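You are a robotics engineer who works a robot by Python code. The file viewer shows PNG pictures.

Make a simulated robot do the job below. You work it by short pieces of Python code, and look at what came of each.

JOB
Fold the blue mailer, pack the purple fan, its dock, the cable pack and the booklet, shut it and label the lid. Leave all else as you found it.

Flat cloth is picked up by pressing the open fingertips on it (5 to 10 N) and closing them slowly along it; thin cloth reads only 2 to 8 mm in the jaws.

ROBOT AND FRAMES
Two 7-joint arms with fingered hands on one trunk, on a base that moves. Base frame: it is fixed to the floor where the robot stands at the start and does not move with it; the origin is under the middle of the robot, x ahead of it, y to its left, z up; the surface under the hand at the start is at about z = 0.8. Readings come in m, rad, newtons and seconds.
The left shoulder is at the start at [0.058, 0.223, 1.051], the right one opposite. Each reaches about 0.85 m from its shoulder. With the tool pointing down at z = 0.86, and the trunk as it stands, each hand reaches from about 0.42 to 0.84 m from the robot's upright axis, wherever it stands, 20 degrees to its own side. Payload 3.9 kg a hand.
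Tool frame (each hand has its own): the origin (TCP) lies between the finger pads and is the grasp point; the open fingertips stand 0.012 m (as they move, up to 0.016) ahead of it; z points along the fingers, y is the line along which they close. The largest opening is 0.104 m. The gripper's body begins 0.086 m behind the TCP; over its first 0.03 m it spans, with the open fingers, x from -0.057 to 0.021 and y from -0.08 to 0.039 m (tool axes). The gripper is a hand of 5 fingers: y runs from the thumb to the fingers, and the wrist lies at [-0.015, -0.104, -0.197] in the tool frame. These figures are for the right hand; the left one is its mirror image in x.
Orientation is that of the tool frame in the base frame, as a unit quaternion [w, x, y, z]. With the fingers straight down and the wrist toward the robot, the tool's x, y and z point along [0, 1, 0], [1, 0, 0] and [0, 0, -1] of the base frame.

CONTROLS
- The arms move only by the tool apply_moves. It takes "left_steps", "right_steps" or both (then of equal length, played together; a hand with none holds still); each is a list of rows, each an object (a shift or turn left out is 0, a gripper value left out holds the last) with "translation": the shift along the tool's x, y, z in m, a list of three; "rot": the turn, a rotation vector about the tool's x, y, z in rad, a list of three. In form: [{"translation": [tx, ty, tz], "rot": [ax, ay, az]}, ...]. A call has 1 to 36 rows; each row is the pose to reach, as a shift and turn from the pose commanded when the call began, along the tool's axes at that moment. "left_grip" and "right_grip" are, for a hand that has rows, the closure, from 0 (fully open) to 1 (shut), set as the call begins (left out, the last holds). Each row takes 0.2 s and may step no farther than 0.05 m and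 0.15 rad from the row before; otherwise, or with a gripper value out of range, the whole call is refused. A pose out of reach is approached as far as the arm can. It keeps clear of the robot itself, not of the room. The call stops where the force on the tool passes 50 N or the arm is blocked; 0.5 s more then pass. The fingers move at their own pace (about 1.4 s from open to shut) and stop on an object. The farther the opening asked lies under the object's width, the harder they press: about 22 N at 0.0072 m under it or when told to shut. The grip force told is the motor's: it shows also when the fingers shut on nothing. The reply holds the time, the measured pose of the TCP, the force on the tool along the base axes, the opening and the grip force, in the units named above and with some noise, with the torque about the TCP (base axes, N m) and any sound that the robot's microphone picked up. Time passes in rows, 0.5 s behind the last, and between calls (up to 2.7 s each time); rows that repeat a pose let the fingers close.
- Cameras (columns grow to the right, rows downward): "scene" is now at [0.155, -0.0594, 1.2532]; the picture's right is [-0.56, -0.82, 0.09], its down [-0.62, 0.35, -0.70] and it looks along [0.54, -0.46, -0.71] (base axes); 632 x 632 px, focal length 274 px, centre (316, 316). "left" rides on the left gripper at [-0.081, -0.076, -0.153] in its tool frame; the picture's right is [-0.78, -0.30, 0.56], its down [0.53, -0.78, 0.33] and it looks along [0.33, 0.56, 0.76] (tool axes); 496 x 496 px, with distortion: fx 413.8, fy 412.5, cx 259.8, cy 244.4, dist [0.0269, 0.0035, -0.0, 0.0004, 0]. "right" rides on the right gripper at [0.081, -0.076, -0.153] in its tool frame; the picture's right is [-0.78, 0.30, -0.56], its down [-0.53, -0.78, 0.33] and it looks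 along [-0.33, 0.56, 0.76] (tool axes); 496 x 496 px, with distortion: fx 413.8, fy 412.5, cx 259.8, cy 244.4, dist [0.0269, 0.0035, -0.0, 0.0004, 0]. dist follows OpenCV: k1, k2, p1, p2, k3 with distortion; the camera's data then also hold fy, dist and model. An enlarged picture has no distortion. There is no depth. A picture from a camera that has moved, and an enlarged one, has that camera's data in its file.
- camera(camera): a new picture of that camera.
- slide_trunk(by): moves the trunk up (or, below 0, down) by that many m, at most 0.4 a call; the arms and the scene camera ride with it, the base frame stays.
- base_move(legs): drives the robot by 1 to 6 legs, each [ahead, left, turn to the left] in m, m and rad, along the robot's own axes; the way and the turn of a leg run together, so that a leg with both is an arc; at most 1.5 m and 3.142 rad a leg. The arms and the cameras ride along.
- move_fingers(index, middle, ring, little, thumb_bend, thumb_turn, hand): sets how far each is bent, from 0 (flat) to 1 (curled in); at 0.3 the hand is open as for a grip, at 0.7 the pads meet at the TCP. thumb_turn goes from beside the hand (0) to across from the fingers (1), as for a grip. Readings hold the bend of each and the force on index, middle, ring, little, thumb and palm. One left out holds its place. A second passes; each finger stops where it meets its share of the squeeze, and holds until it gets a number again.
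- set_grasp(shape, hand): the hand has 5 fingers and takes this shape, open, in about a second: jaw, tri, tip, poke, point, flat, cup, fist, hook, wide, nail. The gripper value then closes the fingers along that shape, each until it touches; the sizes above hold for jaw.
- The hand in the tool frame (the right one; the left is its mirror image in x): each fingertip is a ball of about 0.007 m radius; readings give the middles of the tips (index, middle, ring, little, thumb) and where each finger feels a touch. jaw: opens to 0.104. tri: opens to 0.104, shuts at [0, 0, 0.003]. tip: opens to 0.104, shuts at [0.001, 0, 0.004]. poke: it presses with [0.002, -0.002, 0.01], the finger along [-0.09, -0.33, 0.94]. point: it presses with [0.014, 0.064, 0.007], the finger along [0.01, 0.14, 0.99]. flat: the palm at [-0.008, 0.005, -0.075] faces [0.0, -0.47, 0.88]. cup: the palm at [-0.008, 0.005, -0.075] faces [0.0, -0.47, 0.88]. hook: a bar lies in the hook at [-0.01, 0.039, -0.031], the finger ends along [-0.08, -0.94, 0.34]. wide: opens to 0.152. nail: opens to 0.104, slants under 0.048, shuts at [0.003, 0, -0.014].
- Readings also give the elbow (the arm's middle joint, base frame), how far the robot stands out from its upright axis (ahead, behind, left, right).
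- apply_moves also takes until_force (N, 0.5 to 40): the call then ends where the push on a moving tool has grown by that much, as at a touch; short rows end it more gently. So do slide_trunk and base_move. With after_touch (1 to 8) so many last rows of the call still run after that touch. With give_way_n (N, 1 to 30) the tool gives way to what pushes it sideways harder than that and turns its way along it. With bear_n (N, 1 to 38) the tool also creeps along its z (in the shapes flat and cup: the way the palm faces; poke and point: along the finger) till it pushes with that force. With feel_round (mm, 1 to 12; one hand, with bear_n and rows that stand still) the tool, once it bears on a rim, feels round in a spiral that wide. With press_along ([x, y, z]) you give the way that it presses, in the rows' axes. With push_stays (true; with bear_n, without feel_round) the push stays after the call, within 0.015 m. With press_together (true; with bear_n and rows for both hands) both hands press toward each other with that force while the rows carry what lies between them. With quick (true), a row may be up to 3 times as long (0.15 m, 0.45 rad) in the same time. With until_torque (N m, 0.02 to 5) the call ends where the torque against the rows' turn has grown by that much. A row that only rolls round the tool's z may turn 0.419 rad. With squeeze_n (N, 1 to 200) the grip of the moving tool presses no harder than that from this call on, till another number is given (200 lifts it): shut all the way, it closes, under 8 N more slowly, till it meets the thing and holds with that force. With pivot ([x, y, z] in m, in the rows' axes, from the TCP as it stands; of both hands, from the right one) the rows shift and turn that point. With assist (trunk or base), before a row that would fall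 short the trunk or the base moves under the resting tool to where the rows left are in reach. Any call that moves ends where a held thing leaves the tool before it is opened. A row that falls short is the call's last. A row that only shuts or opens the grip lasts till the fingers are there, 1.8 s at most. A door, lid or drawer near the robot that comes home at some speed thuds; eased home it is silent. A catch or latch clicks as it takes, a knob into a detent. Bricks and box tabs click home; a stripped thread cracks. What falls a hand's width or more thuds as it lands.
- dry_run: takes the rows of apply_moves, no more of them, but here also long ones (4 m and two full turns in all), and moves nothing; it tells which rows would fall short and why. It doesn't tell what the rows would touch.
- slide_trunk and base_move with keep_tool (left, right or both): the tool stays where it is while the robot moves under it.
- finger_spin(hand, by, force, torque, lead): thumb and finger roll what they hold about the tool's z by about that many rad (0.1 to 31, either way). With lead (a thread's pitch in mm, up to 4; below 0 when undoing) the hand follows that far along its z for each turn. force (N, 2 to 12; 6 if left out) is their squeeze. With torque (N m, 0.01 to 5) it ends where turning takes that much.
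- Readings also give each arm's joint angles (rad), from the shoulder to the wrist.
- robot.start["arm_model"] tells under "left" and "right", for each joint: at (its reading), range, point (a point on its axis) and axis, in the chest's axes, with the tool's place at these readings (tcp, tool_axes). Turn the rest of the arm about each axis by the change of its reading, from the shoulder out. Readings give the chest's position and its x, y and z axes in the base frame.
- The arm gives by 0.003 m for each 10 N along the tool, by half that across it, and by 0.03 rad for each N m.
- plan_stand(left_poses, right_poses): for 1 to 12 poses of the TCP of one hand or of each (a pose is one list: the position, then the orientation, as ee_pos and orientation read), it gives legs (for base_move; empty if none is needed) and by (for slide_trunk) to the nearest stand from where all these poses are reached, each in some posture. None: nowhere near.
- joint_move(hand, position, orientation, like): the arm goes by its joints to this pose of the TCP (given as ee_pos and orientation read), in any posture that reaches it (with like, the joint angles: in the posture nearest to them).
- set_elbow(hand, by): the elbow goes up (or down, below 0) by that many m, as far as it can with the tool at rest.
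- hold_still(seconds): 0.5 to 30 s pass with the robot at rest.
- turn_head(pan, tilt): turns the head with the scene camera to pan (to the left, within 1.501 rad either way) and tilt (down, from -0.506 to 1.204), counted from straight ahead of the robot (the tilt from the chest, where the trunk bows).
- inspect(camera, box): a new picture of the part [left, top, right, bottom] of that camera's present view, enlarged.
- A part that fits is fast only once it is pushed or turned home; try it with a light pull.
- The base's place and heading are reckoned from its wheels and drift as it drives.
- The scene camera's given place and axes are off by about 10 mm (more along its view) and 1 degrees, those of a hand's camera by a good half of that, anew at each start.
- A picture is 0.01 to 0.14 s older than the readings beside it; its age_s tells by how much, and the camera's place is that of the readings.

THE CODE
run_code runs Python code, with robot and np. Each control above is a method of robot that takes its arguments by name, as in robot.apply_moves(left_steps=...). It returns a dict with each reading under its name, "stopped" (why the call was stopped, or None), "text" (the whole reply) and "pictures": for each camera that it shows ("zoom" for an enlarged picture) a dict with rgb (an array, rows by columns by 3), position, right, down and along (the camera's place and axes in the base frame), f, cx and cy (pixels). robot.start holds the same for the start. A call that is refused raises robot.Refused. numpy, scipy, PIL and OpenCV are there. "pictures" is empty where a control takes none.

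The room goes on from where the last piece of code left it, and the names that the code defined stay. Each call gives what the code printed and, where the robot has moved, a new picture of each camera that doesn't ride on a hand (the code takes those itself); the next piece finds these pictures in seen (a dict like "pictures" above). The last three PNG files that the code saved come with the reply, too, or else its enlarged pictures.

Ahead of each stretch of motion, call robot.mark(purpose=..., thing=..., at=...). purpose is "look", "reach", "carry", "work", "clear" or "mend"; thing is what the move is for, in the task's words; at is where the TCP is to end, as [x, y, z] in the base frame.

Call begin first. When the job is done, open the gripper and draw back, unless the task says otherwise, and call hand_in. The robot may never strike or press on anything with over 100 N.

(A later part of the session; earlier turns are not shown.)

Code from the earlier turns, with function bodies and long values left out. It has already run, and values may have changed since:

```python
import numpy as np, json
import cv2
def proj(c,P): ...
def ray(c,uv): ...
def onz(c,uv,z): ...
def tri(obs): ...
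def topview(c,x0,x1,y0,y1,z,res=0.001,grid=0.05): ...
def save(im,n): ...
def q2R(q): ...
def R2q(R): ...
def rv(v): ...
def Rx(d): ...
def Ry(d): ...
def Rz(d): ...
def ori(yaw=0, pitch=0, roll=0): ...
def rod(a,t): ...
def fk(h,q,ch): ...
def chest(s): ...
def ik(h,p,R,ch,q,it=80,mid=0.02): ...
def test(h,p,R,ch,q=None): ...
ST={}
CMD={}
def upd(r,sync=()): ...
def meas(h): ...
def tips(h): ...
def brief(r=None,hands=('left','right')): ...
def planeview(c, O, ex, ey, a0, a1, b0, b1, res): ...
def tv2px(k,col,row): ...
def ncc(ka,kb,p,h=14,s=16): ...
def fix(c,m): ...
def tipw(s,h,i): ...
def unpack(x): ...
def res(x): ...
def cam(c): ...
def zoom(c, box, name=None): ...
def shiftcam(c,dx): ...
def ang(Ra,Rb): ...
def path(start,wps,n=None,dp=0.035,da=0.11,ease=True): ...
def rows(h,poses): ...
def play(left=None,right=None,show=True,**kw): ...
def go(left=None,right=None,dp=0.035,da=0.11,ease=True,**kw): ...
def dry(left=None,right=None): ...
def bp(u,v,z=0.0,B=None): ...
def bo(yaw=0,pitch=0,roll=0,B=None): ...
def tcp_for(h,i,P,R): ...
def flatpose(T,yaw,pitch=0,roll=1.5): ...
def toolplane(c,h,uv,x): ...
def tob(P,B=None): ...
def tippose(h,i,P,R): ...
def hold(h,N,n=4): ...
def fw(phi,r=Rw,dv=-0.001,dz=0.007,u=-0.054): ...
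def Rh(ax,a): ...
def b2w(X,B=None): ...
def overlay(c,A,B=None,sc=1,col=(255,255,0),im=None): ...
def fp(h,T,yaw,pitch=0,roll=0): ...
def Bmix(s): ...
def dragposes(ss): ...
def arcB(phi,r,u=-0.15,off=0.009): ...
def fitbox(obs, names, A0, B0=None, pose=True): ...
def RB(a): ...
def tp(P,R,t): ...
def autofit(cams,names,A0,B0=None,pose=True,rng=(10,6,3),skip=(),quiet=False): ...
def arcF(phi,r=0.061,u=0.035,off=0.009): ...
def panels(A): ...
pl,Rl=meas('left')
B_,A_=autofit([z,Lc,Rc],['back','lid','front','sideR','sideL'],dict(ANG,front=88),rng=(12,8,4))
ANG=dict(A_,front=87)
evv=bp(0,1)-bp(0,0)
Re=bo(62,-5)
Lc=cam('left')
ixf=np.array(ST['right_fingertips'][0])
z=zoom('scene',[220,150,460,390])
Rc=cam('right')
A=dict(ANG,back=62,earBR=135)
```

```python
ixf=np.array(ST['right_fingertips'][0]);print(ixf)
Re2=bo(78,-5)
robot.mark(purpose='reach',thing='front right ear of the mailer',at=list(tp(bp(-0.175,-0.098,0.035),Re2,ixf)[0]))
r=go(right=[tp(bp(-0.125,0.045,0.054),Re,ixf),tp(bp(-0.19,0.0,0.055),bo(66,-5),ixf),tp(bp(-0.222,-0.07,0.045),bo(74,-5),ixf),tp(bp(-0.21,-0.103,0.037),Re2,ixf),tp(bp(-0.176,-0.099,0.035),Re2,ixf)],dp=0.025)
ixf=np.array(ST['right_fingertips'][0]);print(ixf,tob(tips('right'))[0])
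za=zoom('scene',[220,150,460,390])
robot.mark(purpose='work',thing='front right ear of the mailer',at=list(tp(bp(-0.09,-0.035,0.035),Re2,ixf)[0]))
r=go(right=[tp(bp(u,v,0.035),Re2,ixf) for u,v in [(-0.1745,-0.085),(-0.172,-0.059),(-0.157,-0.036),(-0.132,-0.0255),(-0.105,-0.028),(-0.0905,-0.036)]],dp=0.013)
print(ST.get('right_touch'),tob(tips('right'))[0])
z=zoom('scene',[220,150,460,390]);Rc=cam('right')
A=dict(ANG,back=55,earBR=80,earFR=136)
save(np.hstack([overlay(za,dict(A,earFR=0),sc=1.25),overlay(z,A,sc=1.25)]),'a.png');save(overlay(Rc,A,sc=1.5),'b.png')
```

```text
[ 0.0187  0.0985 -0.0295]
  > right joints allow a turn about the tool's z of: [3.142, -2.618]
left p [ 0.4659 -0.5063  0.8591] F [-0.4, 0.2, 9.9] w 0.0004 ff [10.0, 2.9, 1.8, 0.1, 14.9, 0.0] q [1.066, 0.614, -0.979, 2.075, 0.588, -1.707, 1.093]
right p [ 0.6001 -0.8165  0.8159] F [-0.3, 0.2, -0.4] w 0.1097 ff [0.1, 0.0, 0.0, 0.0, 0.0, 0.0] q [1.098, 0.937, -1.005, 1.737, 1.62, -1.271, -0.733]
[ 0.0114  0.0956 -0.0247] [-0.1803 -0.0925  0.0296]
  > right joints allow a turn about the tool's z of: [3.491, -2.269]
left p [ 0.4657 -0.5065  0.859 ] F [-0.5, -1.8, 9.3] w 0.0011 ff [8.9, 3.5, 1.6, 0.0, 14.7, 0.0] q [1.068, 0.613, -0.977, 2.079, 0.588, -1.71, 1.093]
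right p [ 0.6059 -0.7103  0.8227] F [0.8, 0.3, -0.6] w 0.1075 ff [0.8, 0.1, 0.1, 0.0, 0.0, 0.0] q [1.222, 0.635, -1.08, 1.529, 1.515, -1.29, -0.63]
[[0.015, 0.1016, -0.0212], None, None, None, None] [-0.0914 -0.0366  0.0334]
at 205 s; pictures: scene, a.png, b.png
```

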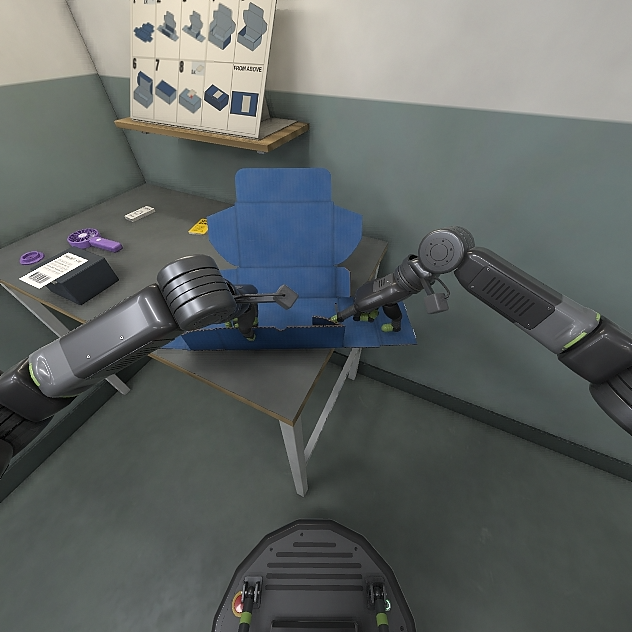

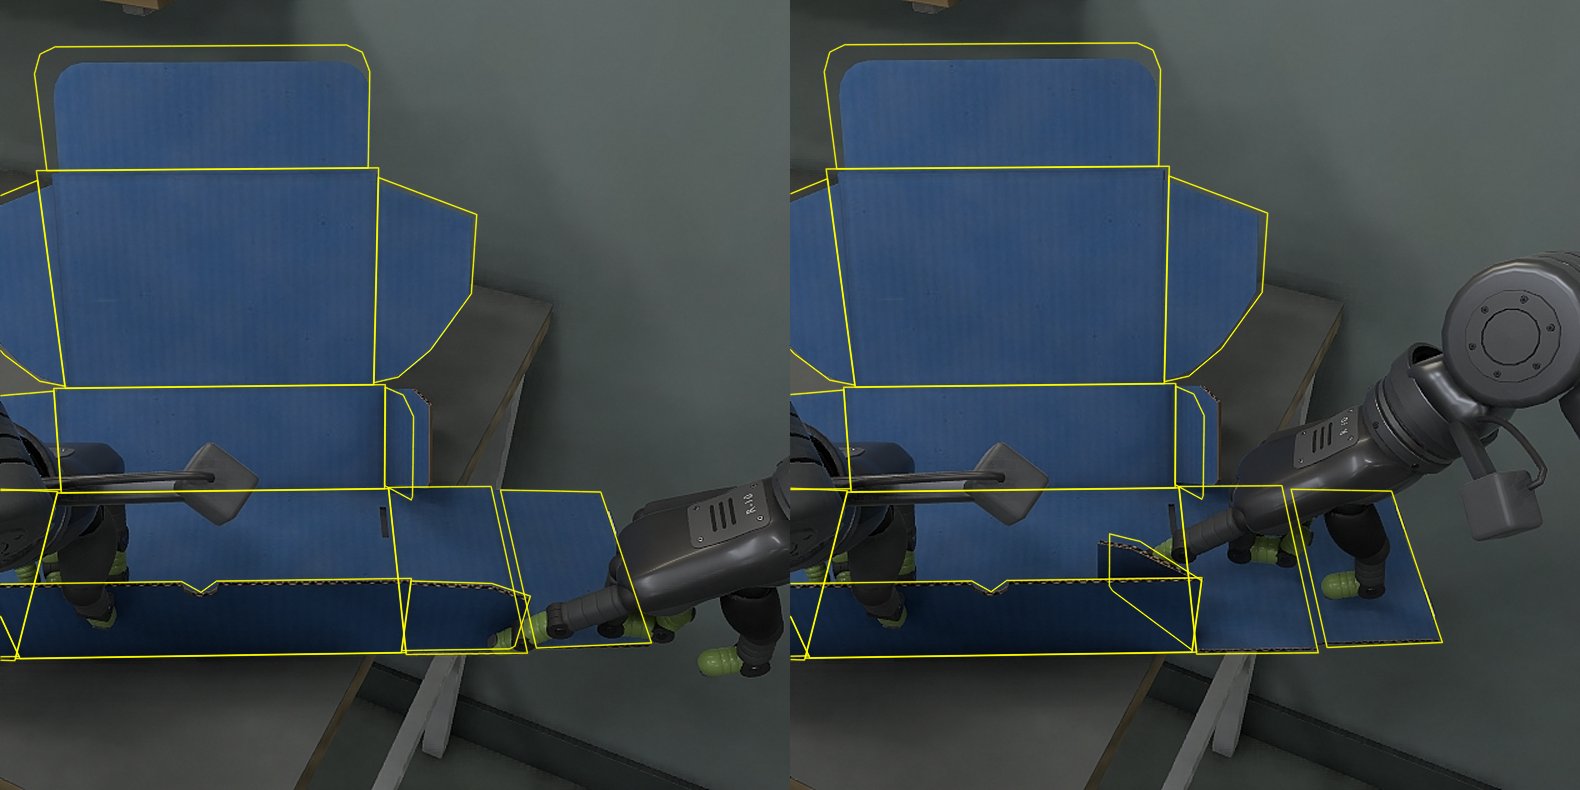

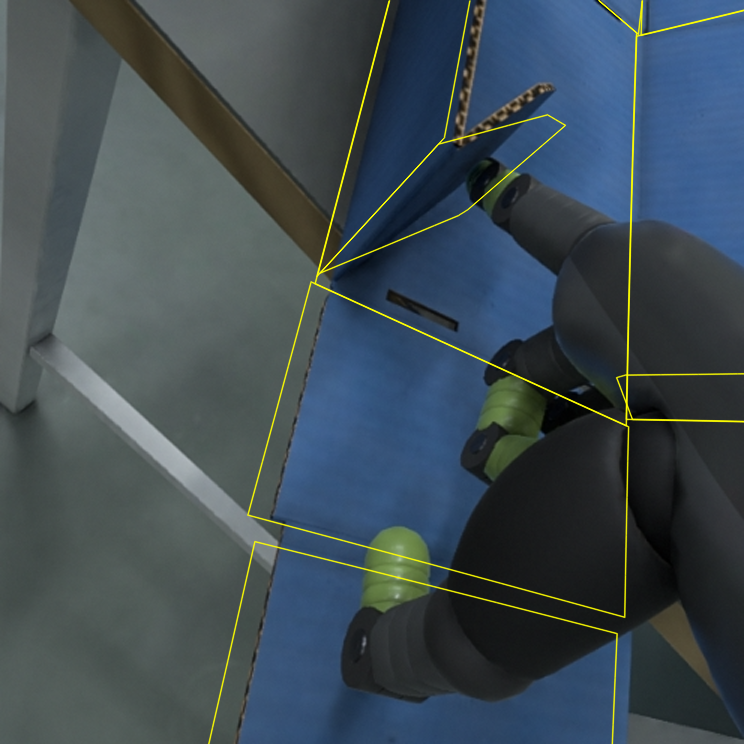

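```python
robot.mark(purpose='work',thing='front right ear of the mailer',at=list(tp(bp(-0.076,-0.052,0.035),bo(88,-5),ixf)[0]))
r=play(right=[tp(bp(u,v,0.036),bo(y,-5),ixf) for u,v,y in [(-0.084,-0.041,81),(-0.079,-0.047,85),(-0.076,-0.052,88)]],until_force=5)
print(ST.get('right_touch'),tob(tips('right'))[0])
Ra=cam('right')
Rw_=bo(68,8)
robot.mark(purpose='reach',thing='right side wall of the mailer',at=list(tp(bp(-0.305,-0.005,0.0),Rw_,ixf)[0]))
r=go(right=[tp(bp(-0.10,-0.025,0.04),bo(84,-5),ixf),tp(bp(-0.17,-0.015,0.045),bo(78,-4),ixf),tp(bp(-0.28,-0.008,0.04),bo(70,4),ixf),tp(bp(-0.308,-0.005,0.01),Rw_,ixf)])
z=zoom('scene',[200,150,460,410]);Rc=cam('right');Lc=cam('left')
B_,A_=autofit([z,Lc,Rc],['back','lid','front','sideR','earBR','earFR'],dict(ANG,back=47,earBR=68,earFR=80),rng=(20,12,8,4))
save(overlay(z,A_,B_,sc=1.5),'a.png');save(np.hstack([cv2.resize(Ra['rgb'],None,fx=1.5,fy=1.5),overlay(Rc,A_,B_,sc=1.5)]),'b.png')
print(ST['right_fingertips'],tob(tips('right'),B_))
```

```text
> right joints allow a turn about the tool's z of: [3.665, -2.094]
left p [ 0.4657 -0.5064  0.859 ] F [-0.6, -0.9, 9.8] w 0.0011 ff [9.0, 3.8, 1.5, 0.0, 14.9, 0.0] q [1.068, 0.613, -0.977, 2.079, 0.588, -1.71, 1.094]
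right p [ 0.6021 -0.6958  0.8214] F [0.4, 0.2, -0.4] w 0.1079 ff [0.7, 0.0, 0.0, 0.0, 0.0, 0.1] q [1.248, 0.56, -1.086, 1.431, 1.576, -1.365, -0.824]
[[0.0138, 0.1001, -0.0216], None, None, None, None] [-0.0767 -0.0482  0.033 ]
  > right joints allow a turn about the tool's z of: [4.014, -1.745]
left p [ 0.4661 -0.5066  0.8588] F [-1.2, -0.4, 9.5] w 0.0012 ff [8.6, 4.5, 1.1, 0.1, 14.8, 0.1] q [1.068, 0.613, -0.979, 2.075, 0.586, -1.709, 1.093]
right p [ 0.7223 -0.8844  0.7752] F [0.4, 0.2, 0.4] w 0.1097 ff [0.1, 0.0, 0.1, 0.0, 0.0, 0.0] q [0.974, 0.922, -0.824, 1.196, 1.868, -1.225, -1.229]
{'c': array([ 0.5578, -0.5232]), 'th': 29.13} {'back': 49.5, 'lid': 7.7, 'front': 85.0, 'sideR': -0.4, 'sideL': 4.4, 'earBR': 71.8, 'earFR': 84.2} 304 med 0.43
[[0.012, 0.0957, -0.0247], [-0.0088, -0.0043, -0.0468], [-0.025, -0.0068, -0.0563], [-0.0373, -0.008, -0.0609], [0.0012, -0.0284, -0.0147]] [[-0.3067 -0.008   0.0101]
 [-0.4089 -0.0282  0.0182]
 [-0.4186 -0.0147  0.0272]
 [-0.425  -0.004   0.0316]
 [-0.4229 -0.0449 -0.017 ]]
at 211 s; pictures: scene, a.png, b.png
```

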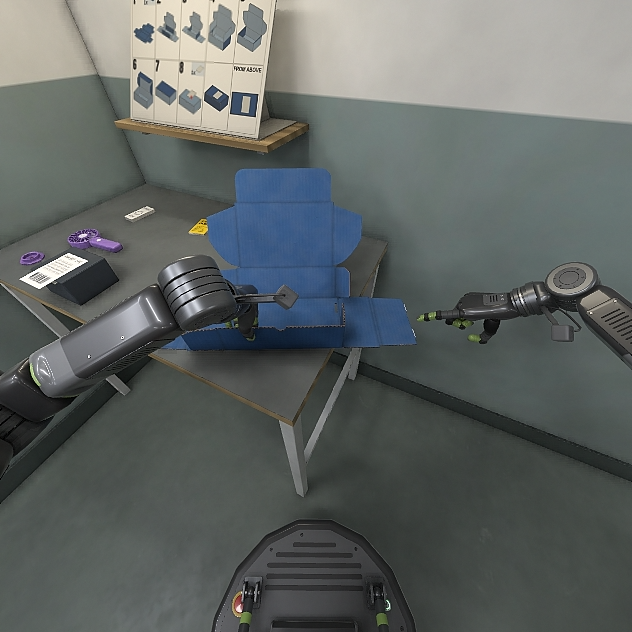

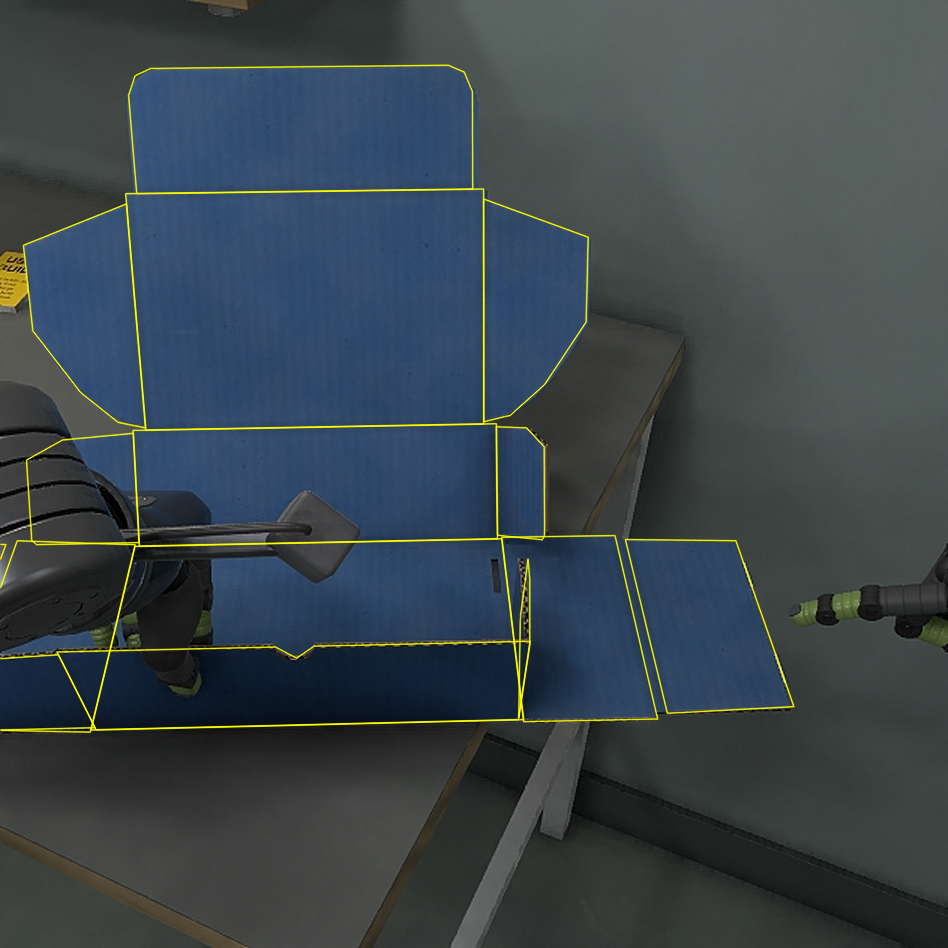

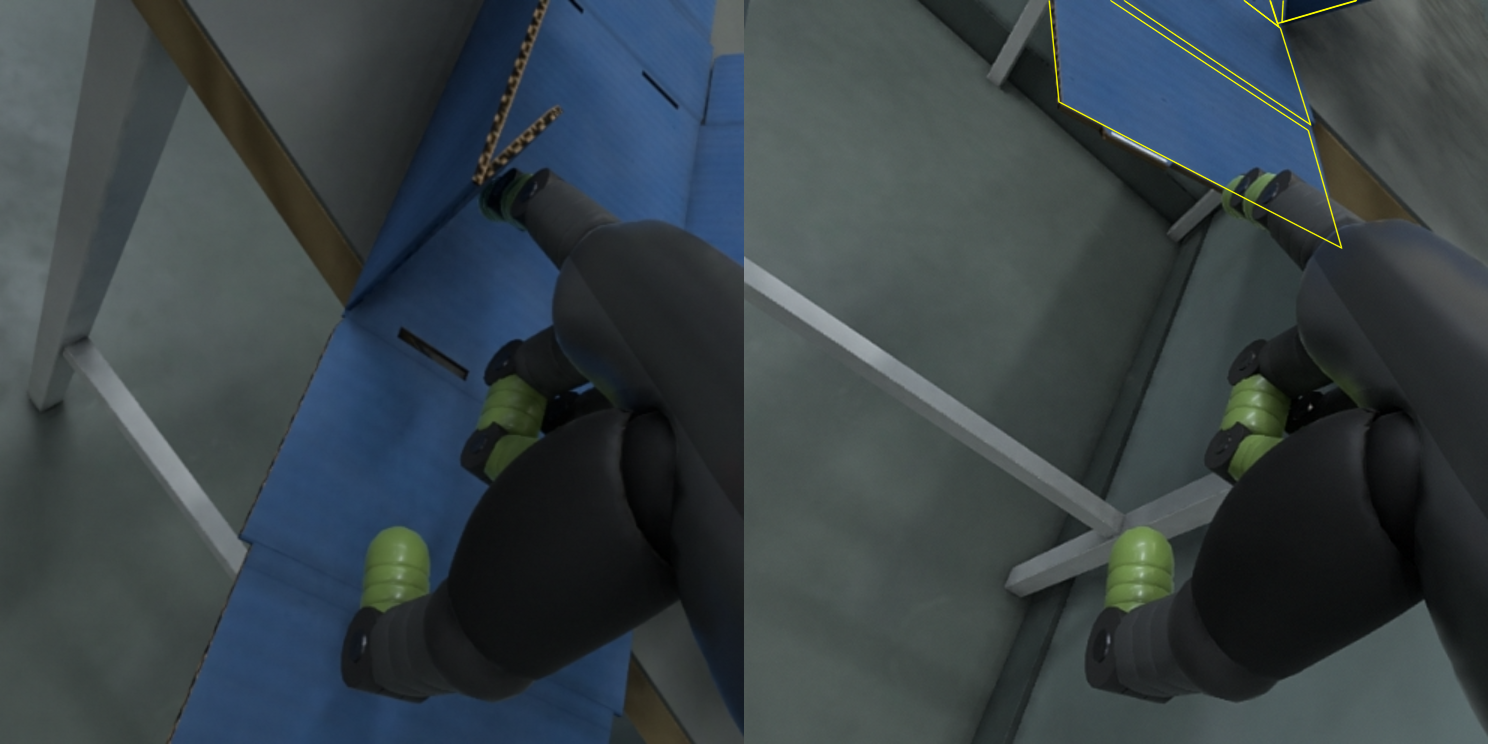

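```python
BOX=B_;ANG=A_;evv=bp(0,1)-bp(0,0);euu=bp(1,0)-bp(0,0)
ixf=np.array(ST['right_fingertips'][0])
def arcS(phi,s=-1,r=0.141,v=-0.005,off=0.009):
    a=np.radians(phi);return bp(s*(0.1255+r*np.cos(a)+off*np.sin(a)),v,r*np.sin(a)-off*np.cos(a))
def arcI(psi,s=-1,r=0.058,v=-0.005,off=0.009):
    a=np.radians(psi);return bp(s*(0.1245-r*np.sin(a)+off*np.cos(a)),v,0.081+r*np.cos(a)+off*np.sin(a))
pl,Rl=CMD['left']
robot.mark(purpose='work',thing='front wall of the mailer (hold)',at=list(pl+evv*0.004))
r=play(left=[(pl+evv*0.002*min(i,2),Rl) for i in range(1,4)],bear_n=12,press_along=[float(x) for x in Rl.T@[0,0,-1.]],push_stays=True)
print(tob(tips('left'))[[0,4]])
robot.mark(purpose='work',thing='right side wall of the mailer',at=list(tp(arcS(88),bo(70,-10),ixf)[0]))
W=[tp(bp(-0.303,-0.005,-0.016),Rw_,ixf),tp(bp(-0.285,-0.005,-0.022),Rw_,ixf),tp(bp(-0.267,-0.005,-0.019),Rw_,ixf)]
r=go(right=W,dp=0.016,show=False);print(ST['right_finger forces'])
r=play(right=[tp(arcS(a),bo(68+a/45,8-a*0.2),ixf) for a in (2,9,17,26,35,44,53,62,70,77,83,88)])
print(ST.get('right_touch'),tob(tips('right'))[0],tob(arcS(88)))
z=zoom('scene',[200,150,460,410]);Rc=cam('right')
A=dict(ANG,sideR=85,inR=5,earBR=90,earFR=90,front=90)
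save(overlay(z,A,sc=1.5),'a.png');save(overlay(Rc,A,sc=1.5),'b.png')
```

```text
> left joints allow a turn about the tool's z of: [4.014, -1.745]
left p [ 0.4704 -0.5054  0.8592] F [-0.6, -0.4, 12.4] w 0.0009 ff [8.8, 4.8, 1.4, 0.0, 16.0, 0.1] q [1.07, 0.611, -0.977, 2.061, 0.586, -1.698, 1.086]
right p [ 0.722  -0.8844  0.7752] F [-0.1, 0.3, 0.2] w 0.1097 ff [0.1, 0.0, 0.0, 0.0, 0.0, 0.0] q [0.974, 0.92, -0.824, 1.197, 1.868, -1.225, -1.229]
[[ 0.0529 -0.0692  0.0544]
 [ 0.0583 -0.0819  0.0542]]
[0.3, 0.2, 0.0, 0.0, 0.1, 0.0]
  > right joints allow a turn about the tool's z of: [3.491, -1.222]
left p [ 0.471  -0.5037  0.8598] F [-1.7, 0.8, 9.7] w 0.0014 ff [6.8, 6.6, 1.1, 0.1, 15.0, 0.0] q [1.072, 0.611, -0.976, 2.065, 0.588, -1.703, 1.086]
right p [ 0.6505 -0.7423  0.9345] F [0.1, -1.5, 0.1] w 0.1116 ff [0.8, 0.0, 0.1, 0.0, 0.0, 0.1] q [1.454, 0.653, -1.026, 1.443, 1.571, -1.531, -0.524]
[[0.0131, 0.1051, -0.0259], None, None, None, None] [-0.1375  0.0014  0.1413] [[-0.1394 -0.005   0.1406]]
at 217 s; pictures: scene, a.png, b.png
```

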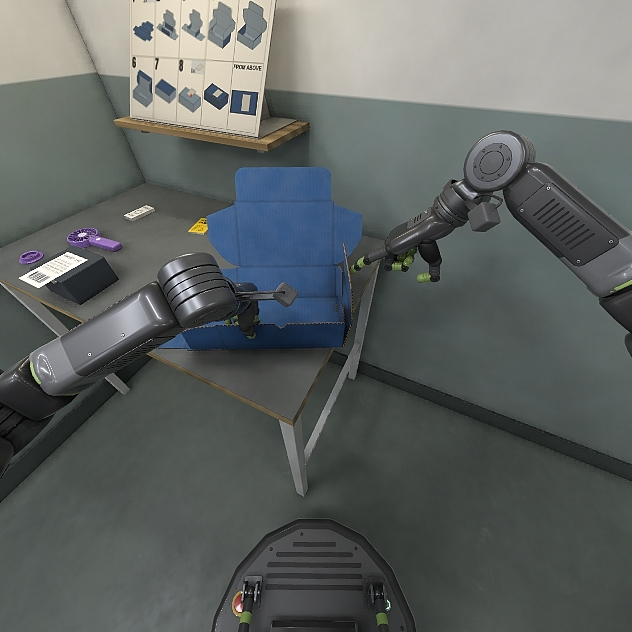

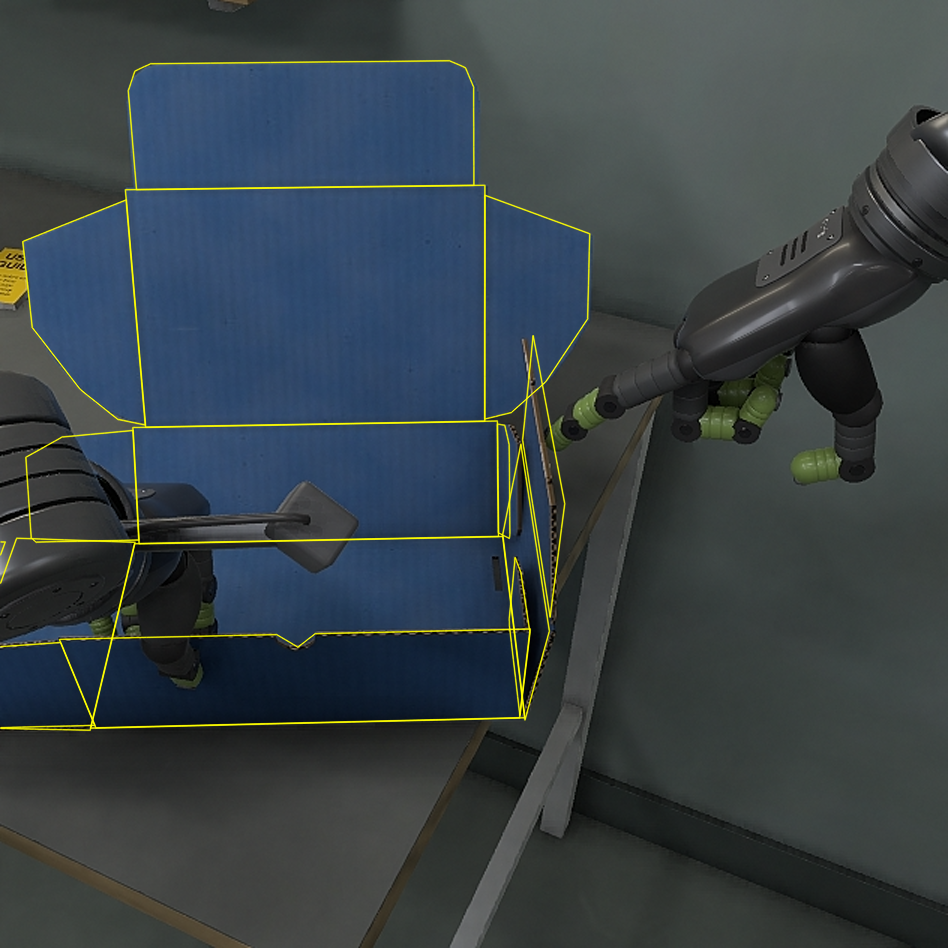

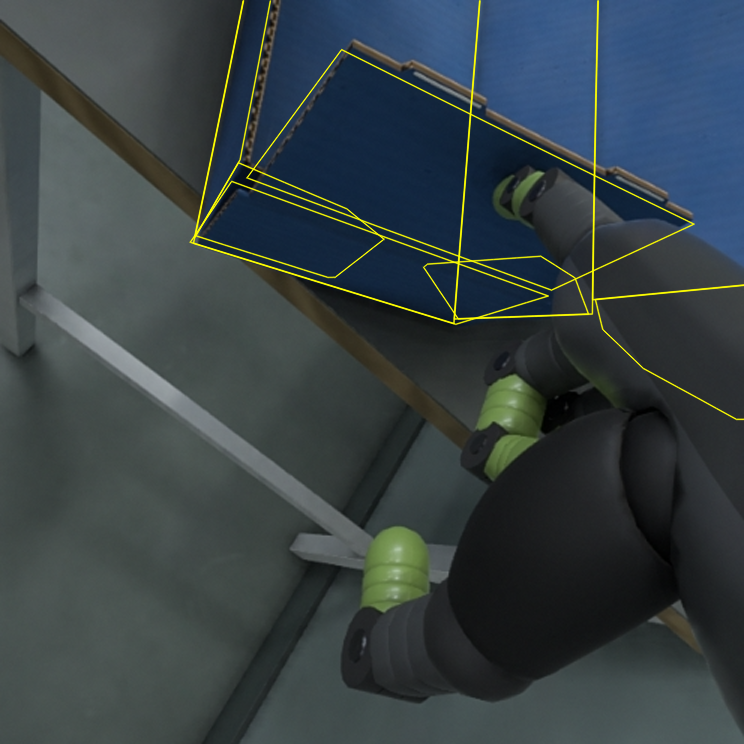

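```python
ixf=np.array(ST['right_fingertips'][0])
def RI(psi): return bo(70,np.interp(psi,[0,60,120],[-10,-20,-40]))
robot.mark(purpose='work',thing='right inner wall of the mailer',at=list(tp(arcI(55),RI(55),ixf)[0]))
r=play(right=[tp(arcI(a),RI(a),ixf) for a in (6,15,25,35,45,55)])
print(ST.get('right_touch'),tob(tips('right'))[0],tob(arcI(55)))
z=zoom('scene',[260,220,400,360]);Rc=cam('right')
A=dict(ANG,sideR=90,inR=55,earBR=90,earFR=90,front=90)
save(np.hstack([z['rgb'],overlay(z,A)]),'a.png');save(overlay(Rc,A,sc=1.5),'b.png')
```

```text
> right joints allow a turn about the tool's z of: [3.142, -1.047]
left p [ 0.4713 -0.5038  0.8596] F [0.2, -1.2, 12.6] w 0.0005 ff [8.4, 5.0, 1.0, 0.0, 15.7, 0.0] q [1.073, 0.611, -0.974, 2.065, 0.59, -1.702, 1.084]
right p [ 0.6203 -0.6956  0.9323] F [1.1, -0.7, 2.0] w 0.1114 ff [2.4, 0.0, 0.0, 0.0, 0.0, 0.0] q [1.543, 0.473, -1.147, 1.391, 1.492, -1.607, -0.375]
[[0.0205, 0.105, -0.026], None, None, None, None] [-0.0813 -0.009   0.1228] [[-0.0822 -0.005   0.1216]]
at 219 s; pictures: scene, a.png, b.png
```

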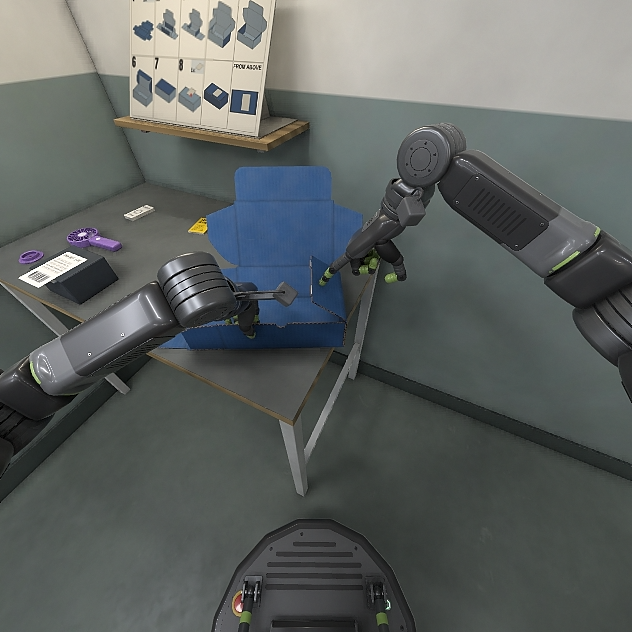

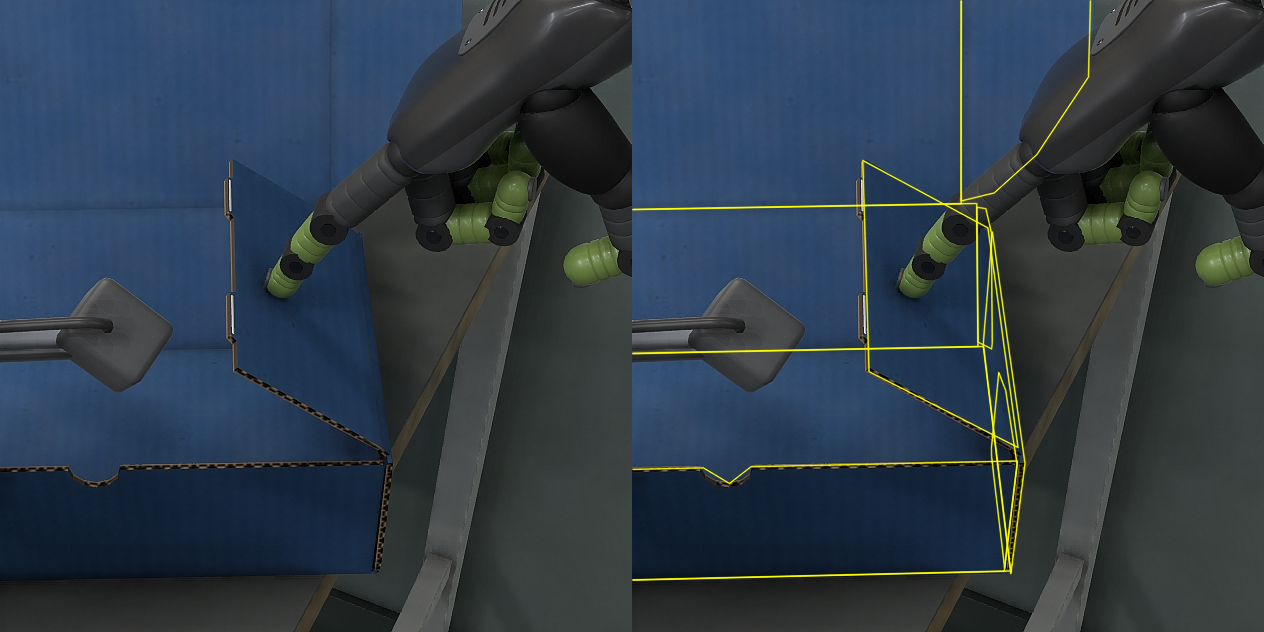

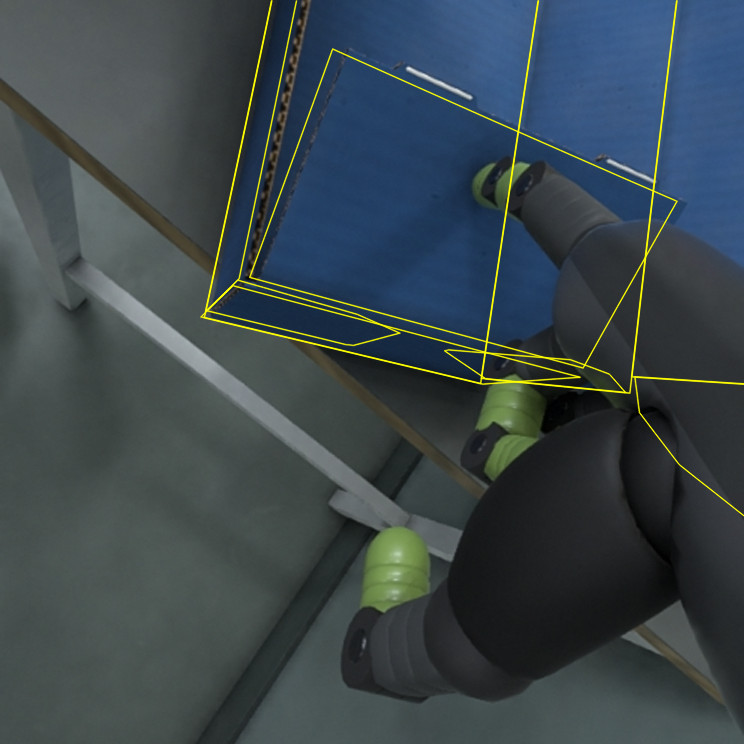

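```python
mdj=np.array([-0.0115,0.0593,0.0035])
Rj=bo(88,15)
Wj=tp(bp(-0.25,0.005,0.125),Rj,mdj)
robot.mark(purpose='reach',thing='right inner wall of the mailer',at=list(Wj[0]))
r=go(right=[tp(bp(-0.12,-0.005,0.142),bo(72,-12),ixf),tp(bp(-0.175,-0.005,0.15),bo(78,0),ixf),Wj],show=False)
r=upd(robot.set_grasp(shape='jaw',hand='right'))
r=upd(robot.move_fingers(thumb_bend=0.64,hand='right'))
r=upd(robot.hold_still(seconds=0.8));brief();print(ST['right_fingertips'],ST['right_bend'],tob(tips('right')))
z=zoom('scene',[200,150,460,410]);Rc=cam('right');Lc=cam('left')
B_,A_=autofit([z,Lc,Rc],['back','lid','front','sideR','inR'],dict(ANG,sideR=50,inR=30,front=89),rng=(25,12,8,4))
save(overlay(z,A_,B_,sc=1.5),'a.png');save(overlay(Rc,A_,B_,sc=1.5),'b.png')
```

```text
left p [ 0.4707 -0.5039  0.8581] F [-0.9, -0.7, 14.0] w 0.002 ff [8.2, 5.0, 1.0, 0.0, 15.5, 0.1] q [1.07, 0.609, -0.976, 2.063, 0.586, -1.7, 1.084]
right p [ 0.6999 -0.7934  0.9151] F [-0.3, -0.6, 0.3] w 0.0601 ff [0.0, 0.1, 0.1, 0.1, 0.0, 0.0] q [1.309, 0.702, -0.831, 1.051, 1.955, -1.597, -1.26]
[[0.0057, 0.0588, 0.0032], [-0.011, 0.0584, 0.0041], [-0.0266, 0.0595, 0.0003], [-0.0429, 0.0566, -0.0193], [0.0062, -0.0154, 0.0038]] [0.3, 0.3, 0.3, 0.3, 0.46, 0.98] [[-0.2474 -0.0112  0.1244]
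 [-0.2481  0.0055  0.1234]
 [-0.2486  0.0211  0.1273]
 [-0.257   0.0372  0.1454]
 [-0.3189 -0.0141  0.1047]]
{'c': array([ 0.5581, -0.5236]), 'th': 29.11} {'back': 49.0, 'lid': 9.4, 'front': 89.4, 'sideR': 41.4, 'sideL': 4.4, 'earBR': 71.8, 'earFR': 84.2, 'inR': 22.5} 411 med 0.58
at 224 s; pictures: scene, a.png, b.png
```

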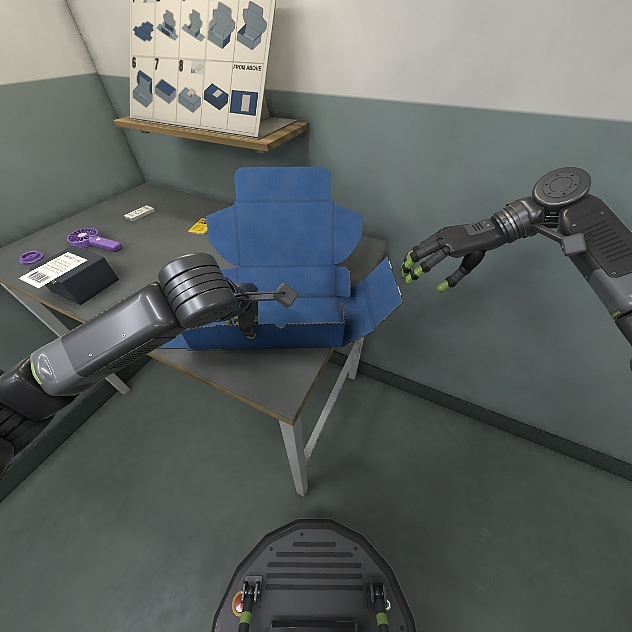

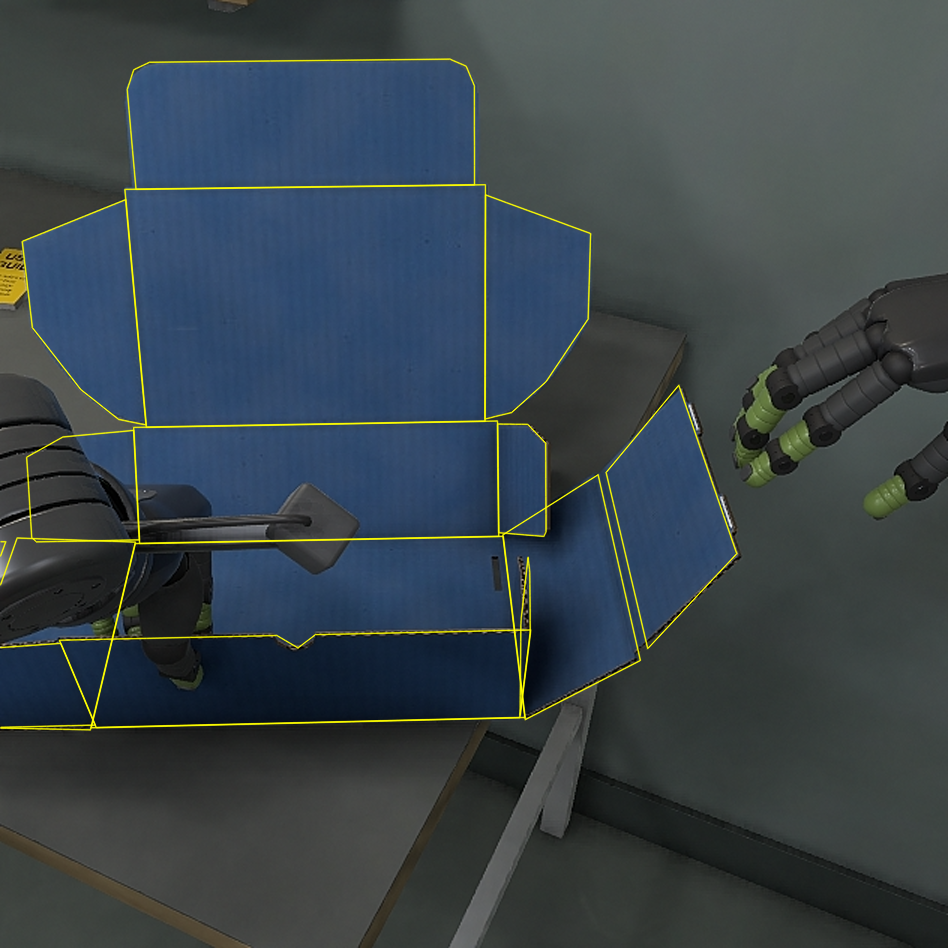

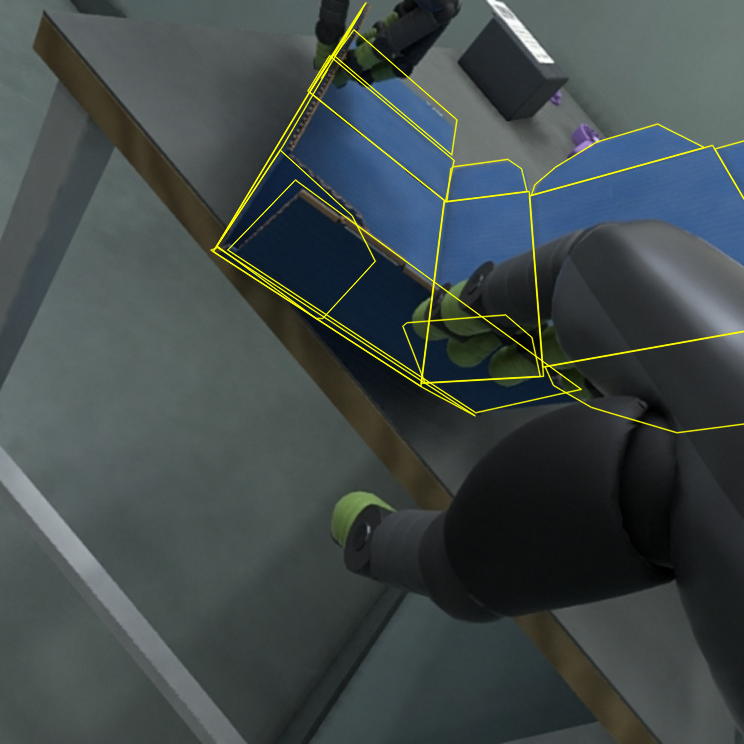

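```python
BOX=B_;ANG=A_;evv=bp(0,1)-bp(0,0);euu=bp(1,0)-bp(0,0)
mdj=np.array(ST['right_fingertips'][1])
def RJ(psi): return bo(np.interp(psi,[0,90],[88,90]),np.interp(psi,[55,120],[15,0]))
robot.mark(purpose='work',thing='right inner wall of the mailer',at=list(tp(arcI(55,v=0.005),RJ(55),mdj)[0]))
r=go(right=[tp(bp(u,0.005,h),Rj,mdj) for u,h in [(-0.238,0.108),(-0.215,0.110),(-0.19,0.122),(-0.16,0.131),(-0.13,0.136)]]+[tp(arcI(a,v=0.005),RJ(a),mdj) for a in (25,40,55)],dp=0.016)
print(ST.get('right_touch'),tob(tips('right')))
z=zoom('scene',[260,220,400,360]);Rc=cam('right')
A=dict(ANG,sideR=90,inR=55,earBR=90,earFR=90,front=90)
save(np.hstack([z['rgb'],overlay(z,A)]),'a.png');save(overlay(Rc,A,sc=1.5),'b.png')
mdl=np.array([0.0109,0.0593,0.0039])
Rk=bo(-8,10)
WL=[(bp(0.06,-0.078,0.10),bo(0,0)),(bp(0.12,-0.03,0.17),bo(-5,3)),tp(bp(0.158,0.17,0.225),Rk,mdl),tp(bp(0.158,0.228,0.195),Rk,mdl),tp(bp(0.158,0.228,0.155),Rk,mdl),tp(bp(0.158,0.15,0.172),Rk,mdl),tp(bp(0.158,0.07,0.18),bo(-8,0),mdl)]
dry(left=WL);print(panels(ANG)['dustL'])
```

```text
> right joints allow a turn about the tool's z of: [4.014, -1.047]
left p [ 0.4696 -0.5032  0.8572] F [-0.4, -0.5, 12.2] w 0.0011 ff [8.5, 6.2, 0.6, 0.1, 16.2, 0.1] q [1.066, 0.609, -0.977, 2.061, 0.585, -1.698, 1.086]
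right p [ 0.6195 -0.6488  0.9151] F [1.9, -2.0, 1.3] w 0.0598 ff [0.0, 2.6, 0.0, 0.0, 0.0, 0.0] q [1.299, 0.482, -0.901, 1.229, 1.833, -1.375, -0.986]
[None, [-0.0063, 0.0588, 0.0124], None, None, None] [[-0.0816 -0.0118  0.1246]
 [-0.0834  0.0047  0.1216]
 [-0.0822  0.0205  0.1275]
 [-0.0905  0.0366  0.1457]
 [-0.153  -0.0137  0.1046]]
every row is in reach
left fingertips at the last pose, as now bent (base frame): [[0.49, -0.385, 0.975], [0.485, -0.369, 0.977], [0.48, -0.354, 0.979], [0.476, -0.339, 0.99], [0.477, -0.385, 0.976]]
[[0.114  0.1284 0.0602]
 [0.132  0.1305 0.0636]
 [0.155  0.141  0.0806]
 [0.182  0.1619 0.1147]
 [0.182  0.1896 0.1599]
 [0.114  0.2021 0.1804]]
at 227 s; pictures: scene, a.png, b.png
```

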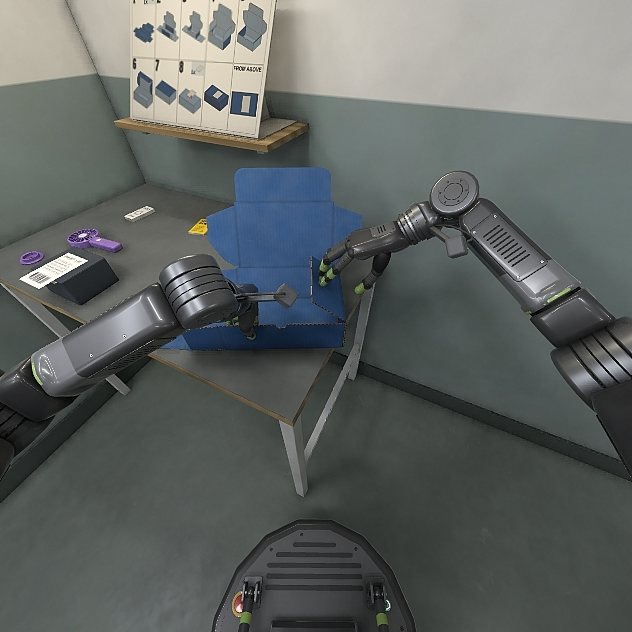

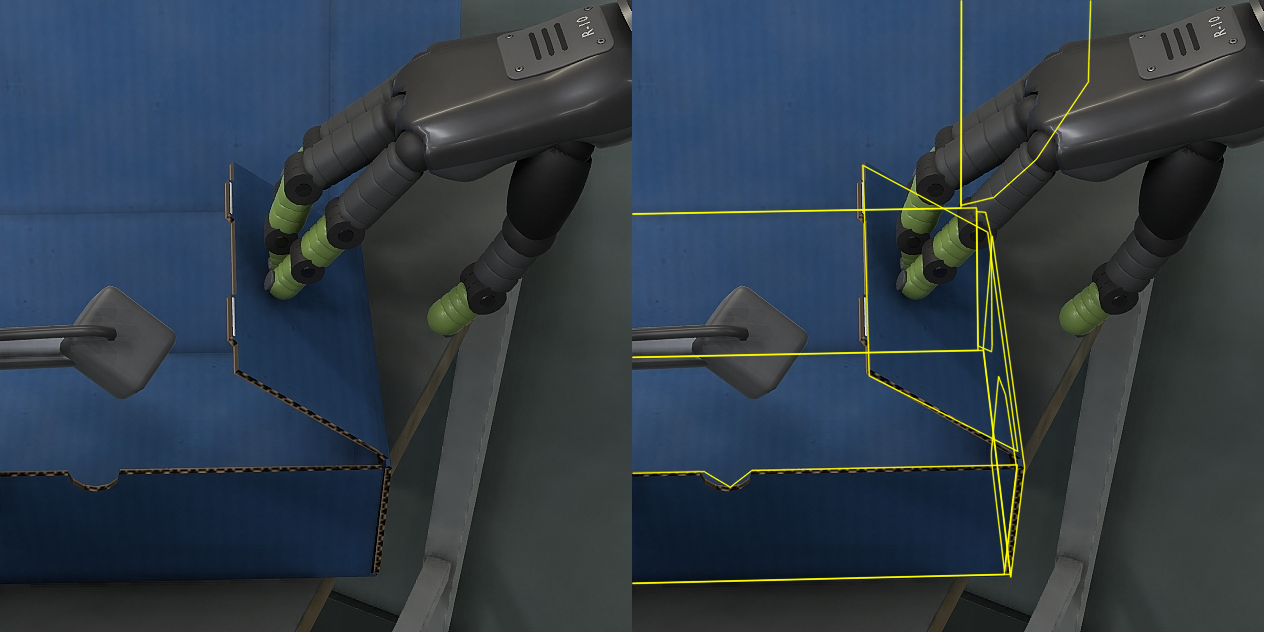

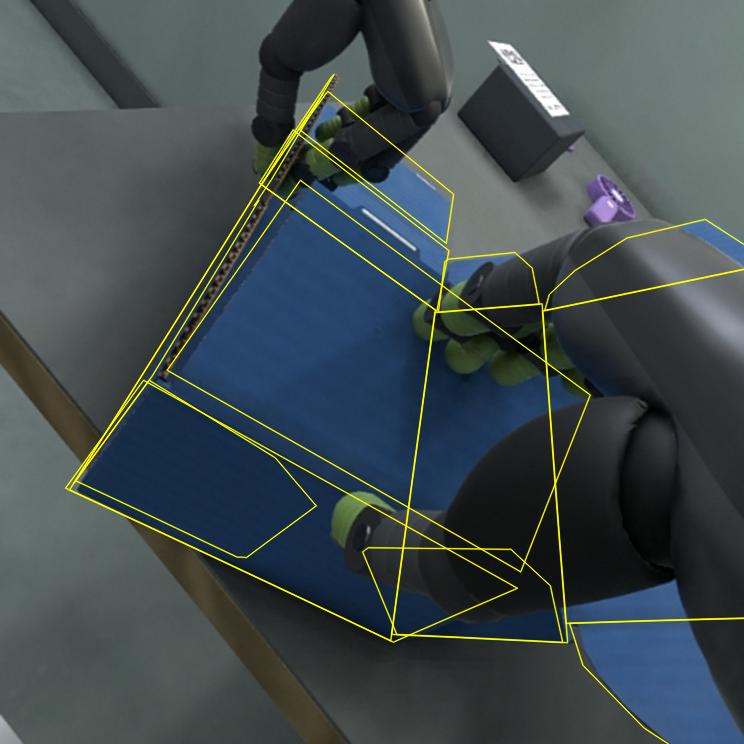

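```python
def release(h,up=0.012,grip=0.0,n=4):
    p,R=CMD[h]
    r=play(**{h:[(p+[0,0,up*min(1,max(0,i-1)/2)],R) for i in range(1,n+1)],h+'_grip':grip},squeeze_n=200,show=False);CMD[h]=meas(h);return r
robot.mark(purpose='clear',thing='front wall of the mailer',at=list(WL[0][0]))
r=release('left',0.02,0.15);brief()
robot.mark(purpose='reach',thing='back wall and lid of the mailer',at=list(WL[4][0]))
r=go(left=WL[:5],left_grip=0.0)
za=zoom('scene',[170,130,430,390])
robot.mark(purpose='work',thing='back wall and lid of the mailer',at=list(tp(bp(0.158,0.08,0.182),bo(-8,0),mdl)[0]))
r=go(left=[tp(bp(0.158,0.18,0.163),Rk,mdl),tp(bp(0.158,0.13,0.176),bo(-8,5),mdl),tp(bp(0.158,0.08,0.182),bo(-8,0),mdl)],dp=0.018)
z=zoom('scene',[170,130,430,390]);Rc=cam('right');Lc=cam('left')
A=dict(ANG,sideR=90,inR=55,earBR=90,earFR=90,front=90)
B_,A_=autofit([z,Lc,Rc],['back','lid','front','inR'],dict(A,back=85,lid=12),rng=(20,12,8,4))
save(np.hstack([overlay(za,A,sc=1.25),overlay(z,A_,B_,sc=1.25)]),'a.png');save(np.hstack([overlay(Lc,A_,B_,sc=1.5),overlay(Rc,A_,B_,sc=1.5)]),'b.png')
```

```text
> left joints allow a turn about the tool's z of: [4.014, -2.269]
left p [ 0.4708 -0.5031  0.8725] F [-0.4, 0.1, -0.4] w 0.0881 ff [0.1, 0.0, 0.0, 0.0, 0.0, 0.0] q [1.093, 0.604, -0.96, 2.07, 0.613, -1.737, 1.082]
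right p [ 0.6195 -0.6483  0.915 ] F [0.8, -1.4, 0.7] w 0.0598 ff [0.0, 2.1, 0.0, 0.0, 0.0, 0.0] q [1.299, 0.483, -0.899, 1.234, 1.833, -1.375, -0.986]
  > left joints allow a turn about the tool's z of: [1.047, -1.571]
left p [ 0.6271 -0.3057  0.9509] F [0.2, 0.5, 0.8] w 0.1016 ff [0.1, 0.0, 0.0, 0.1, 0.0, 0.0] q [1.358, 0.489, -0.792, 1.169, 0.752, -1.211, 0.339]
right p [ 0.6199 -0.6466  0.915 ] F [0.5, -1.5, 0.8] w 0.0598 ff [0.0, 1.5, 0.1, 0.0, 0.1, 0.1] q [1.295, 0.485, -0.901, 1.237, 1.833, -1.375, -0.986]
  > left joints allow a turn about the tool's z of: [1.92, -2.443]
left p [ 0.4979 -0.3774  0.9874] F [1.0, 2.0, 1.2] w 0.1032 ff [1.3, 0.1, 0.0, 0.0, 0.0, 0.1] q [1.332, 0.71, -0.763, 1.73, 0.939, -1.648, 0.607]
right p [ 0.6188 -0.6461  0.9145] F [0.6, -0.1, 0.7] w 0.0598 ff [0.0, 0.9, 0.0, 0.0, 0.0, 0.0] q [1.3, 0.485, -0.901, 1.237, 1.833, -1.377, -0.983]
{'c': array([ 0.554 , -0.5212]), 'th': 30.5} {'back': 86.3, 'lid': 13.7, 'front': 93.1, 'sideR': 90.0, 'sideL': 4.4, 'earBR': 90.0, 'earFR': 90.0, 'inR': 64.1} 472 med 1.22
at 235 s; pictures: scene, a.png, b.png
```

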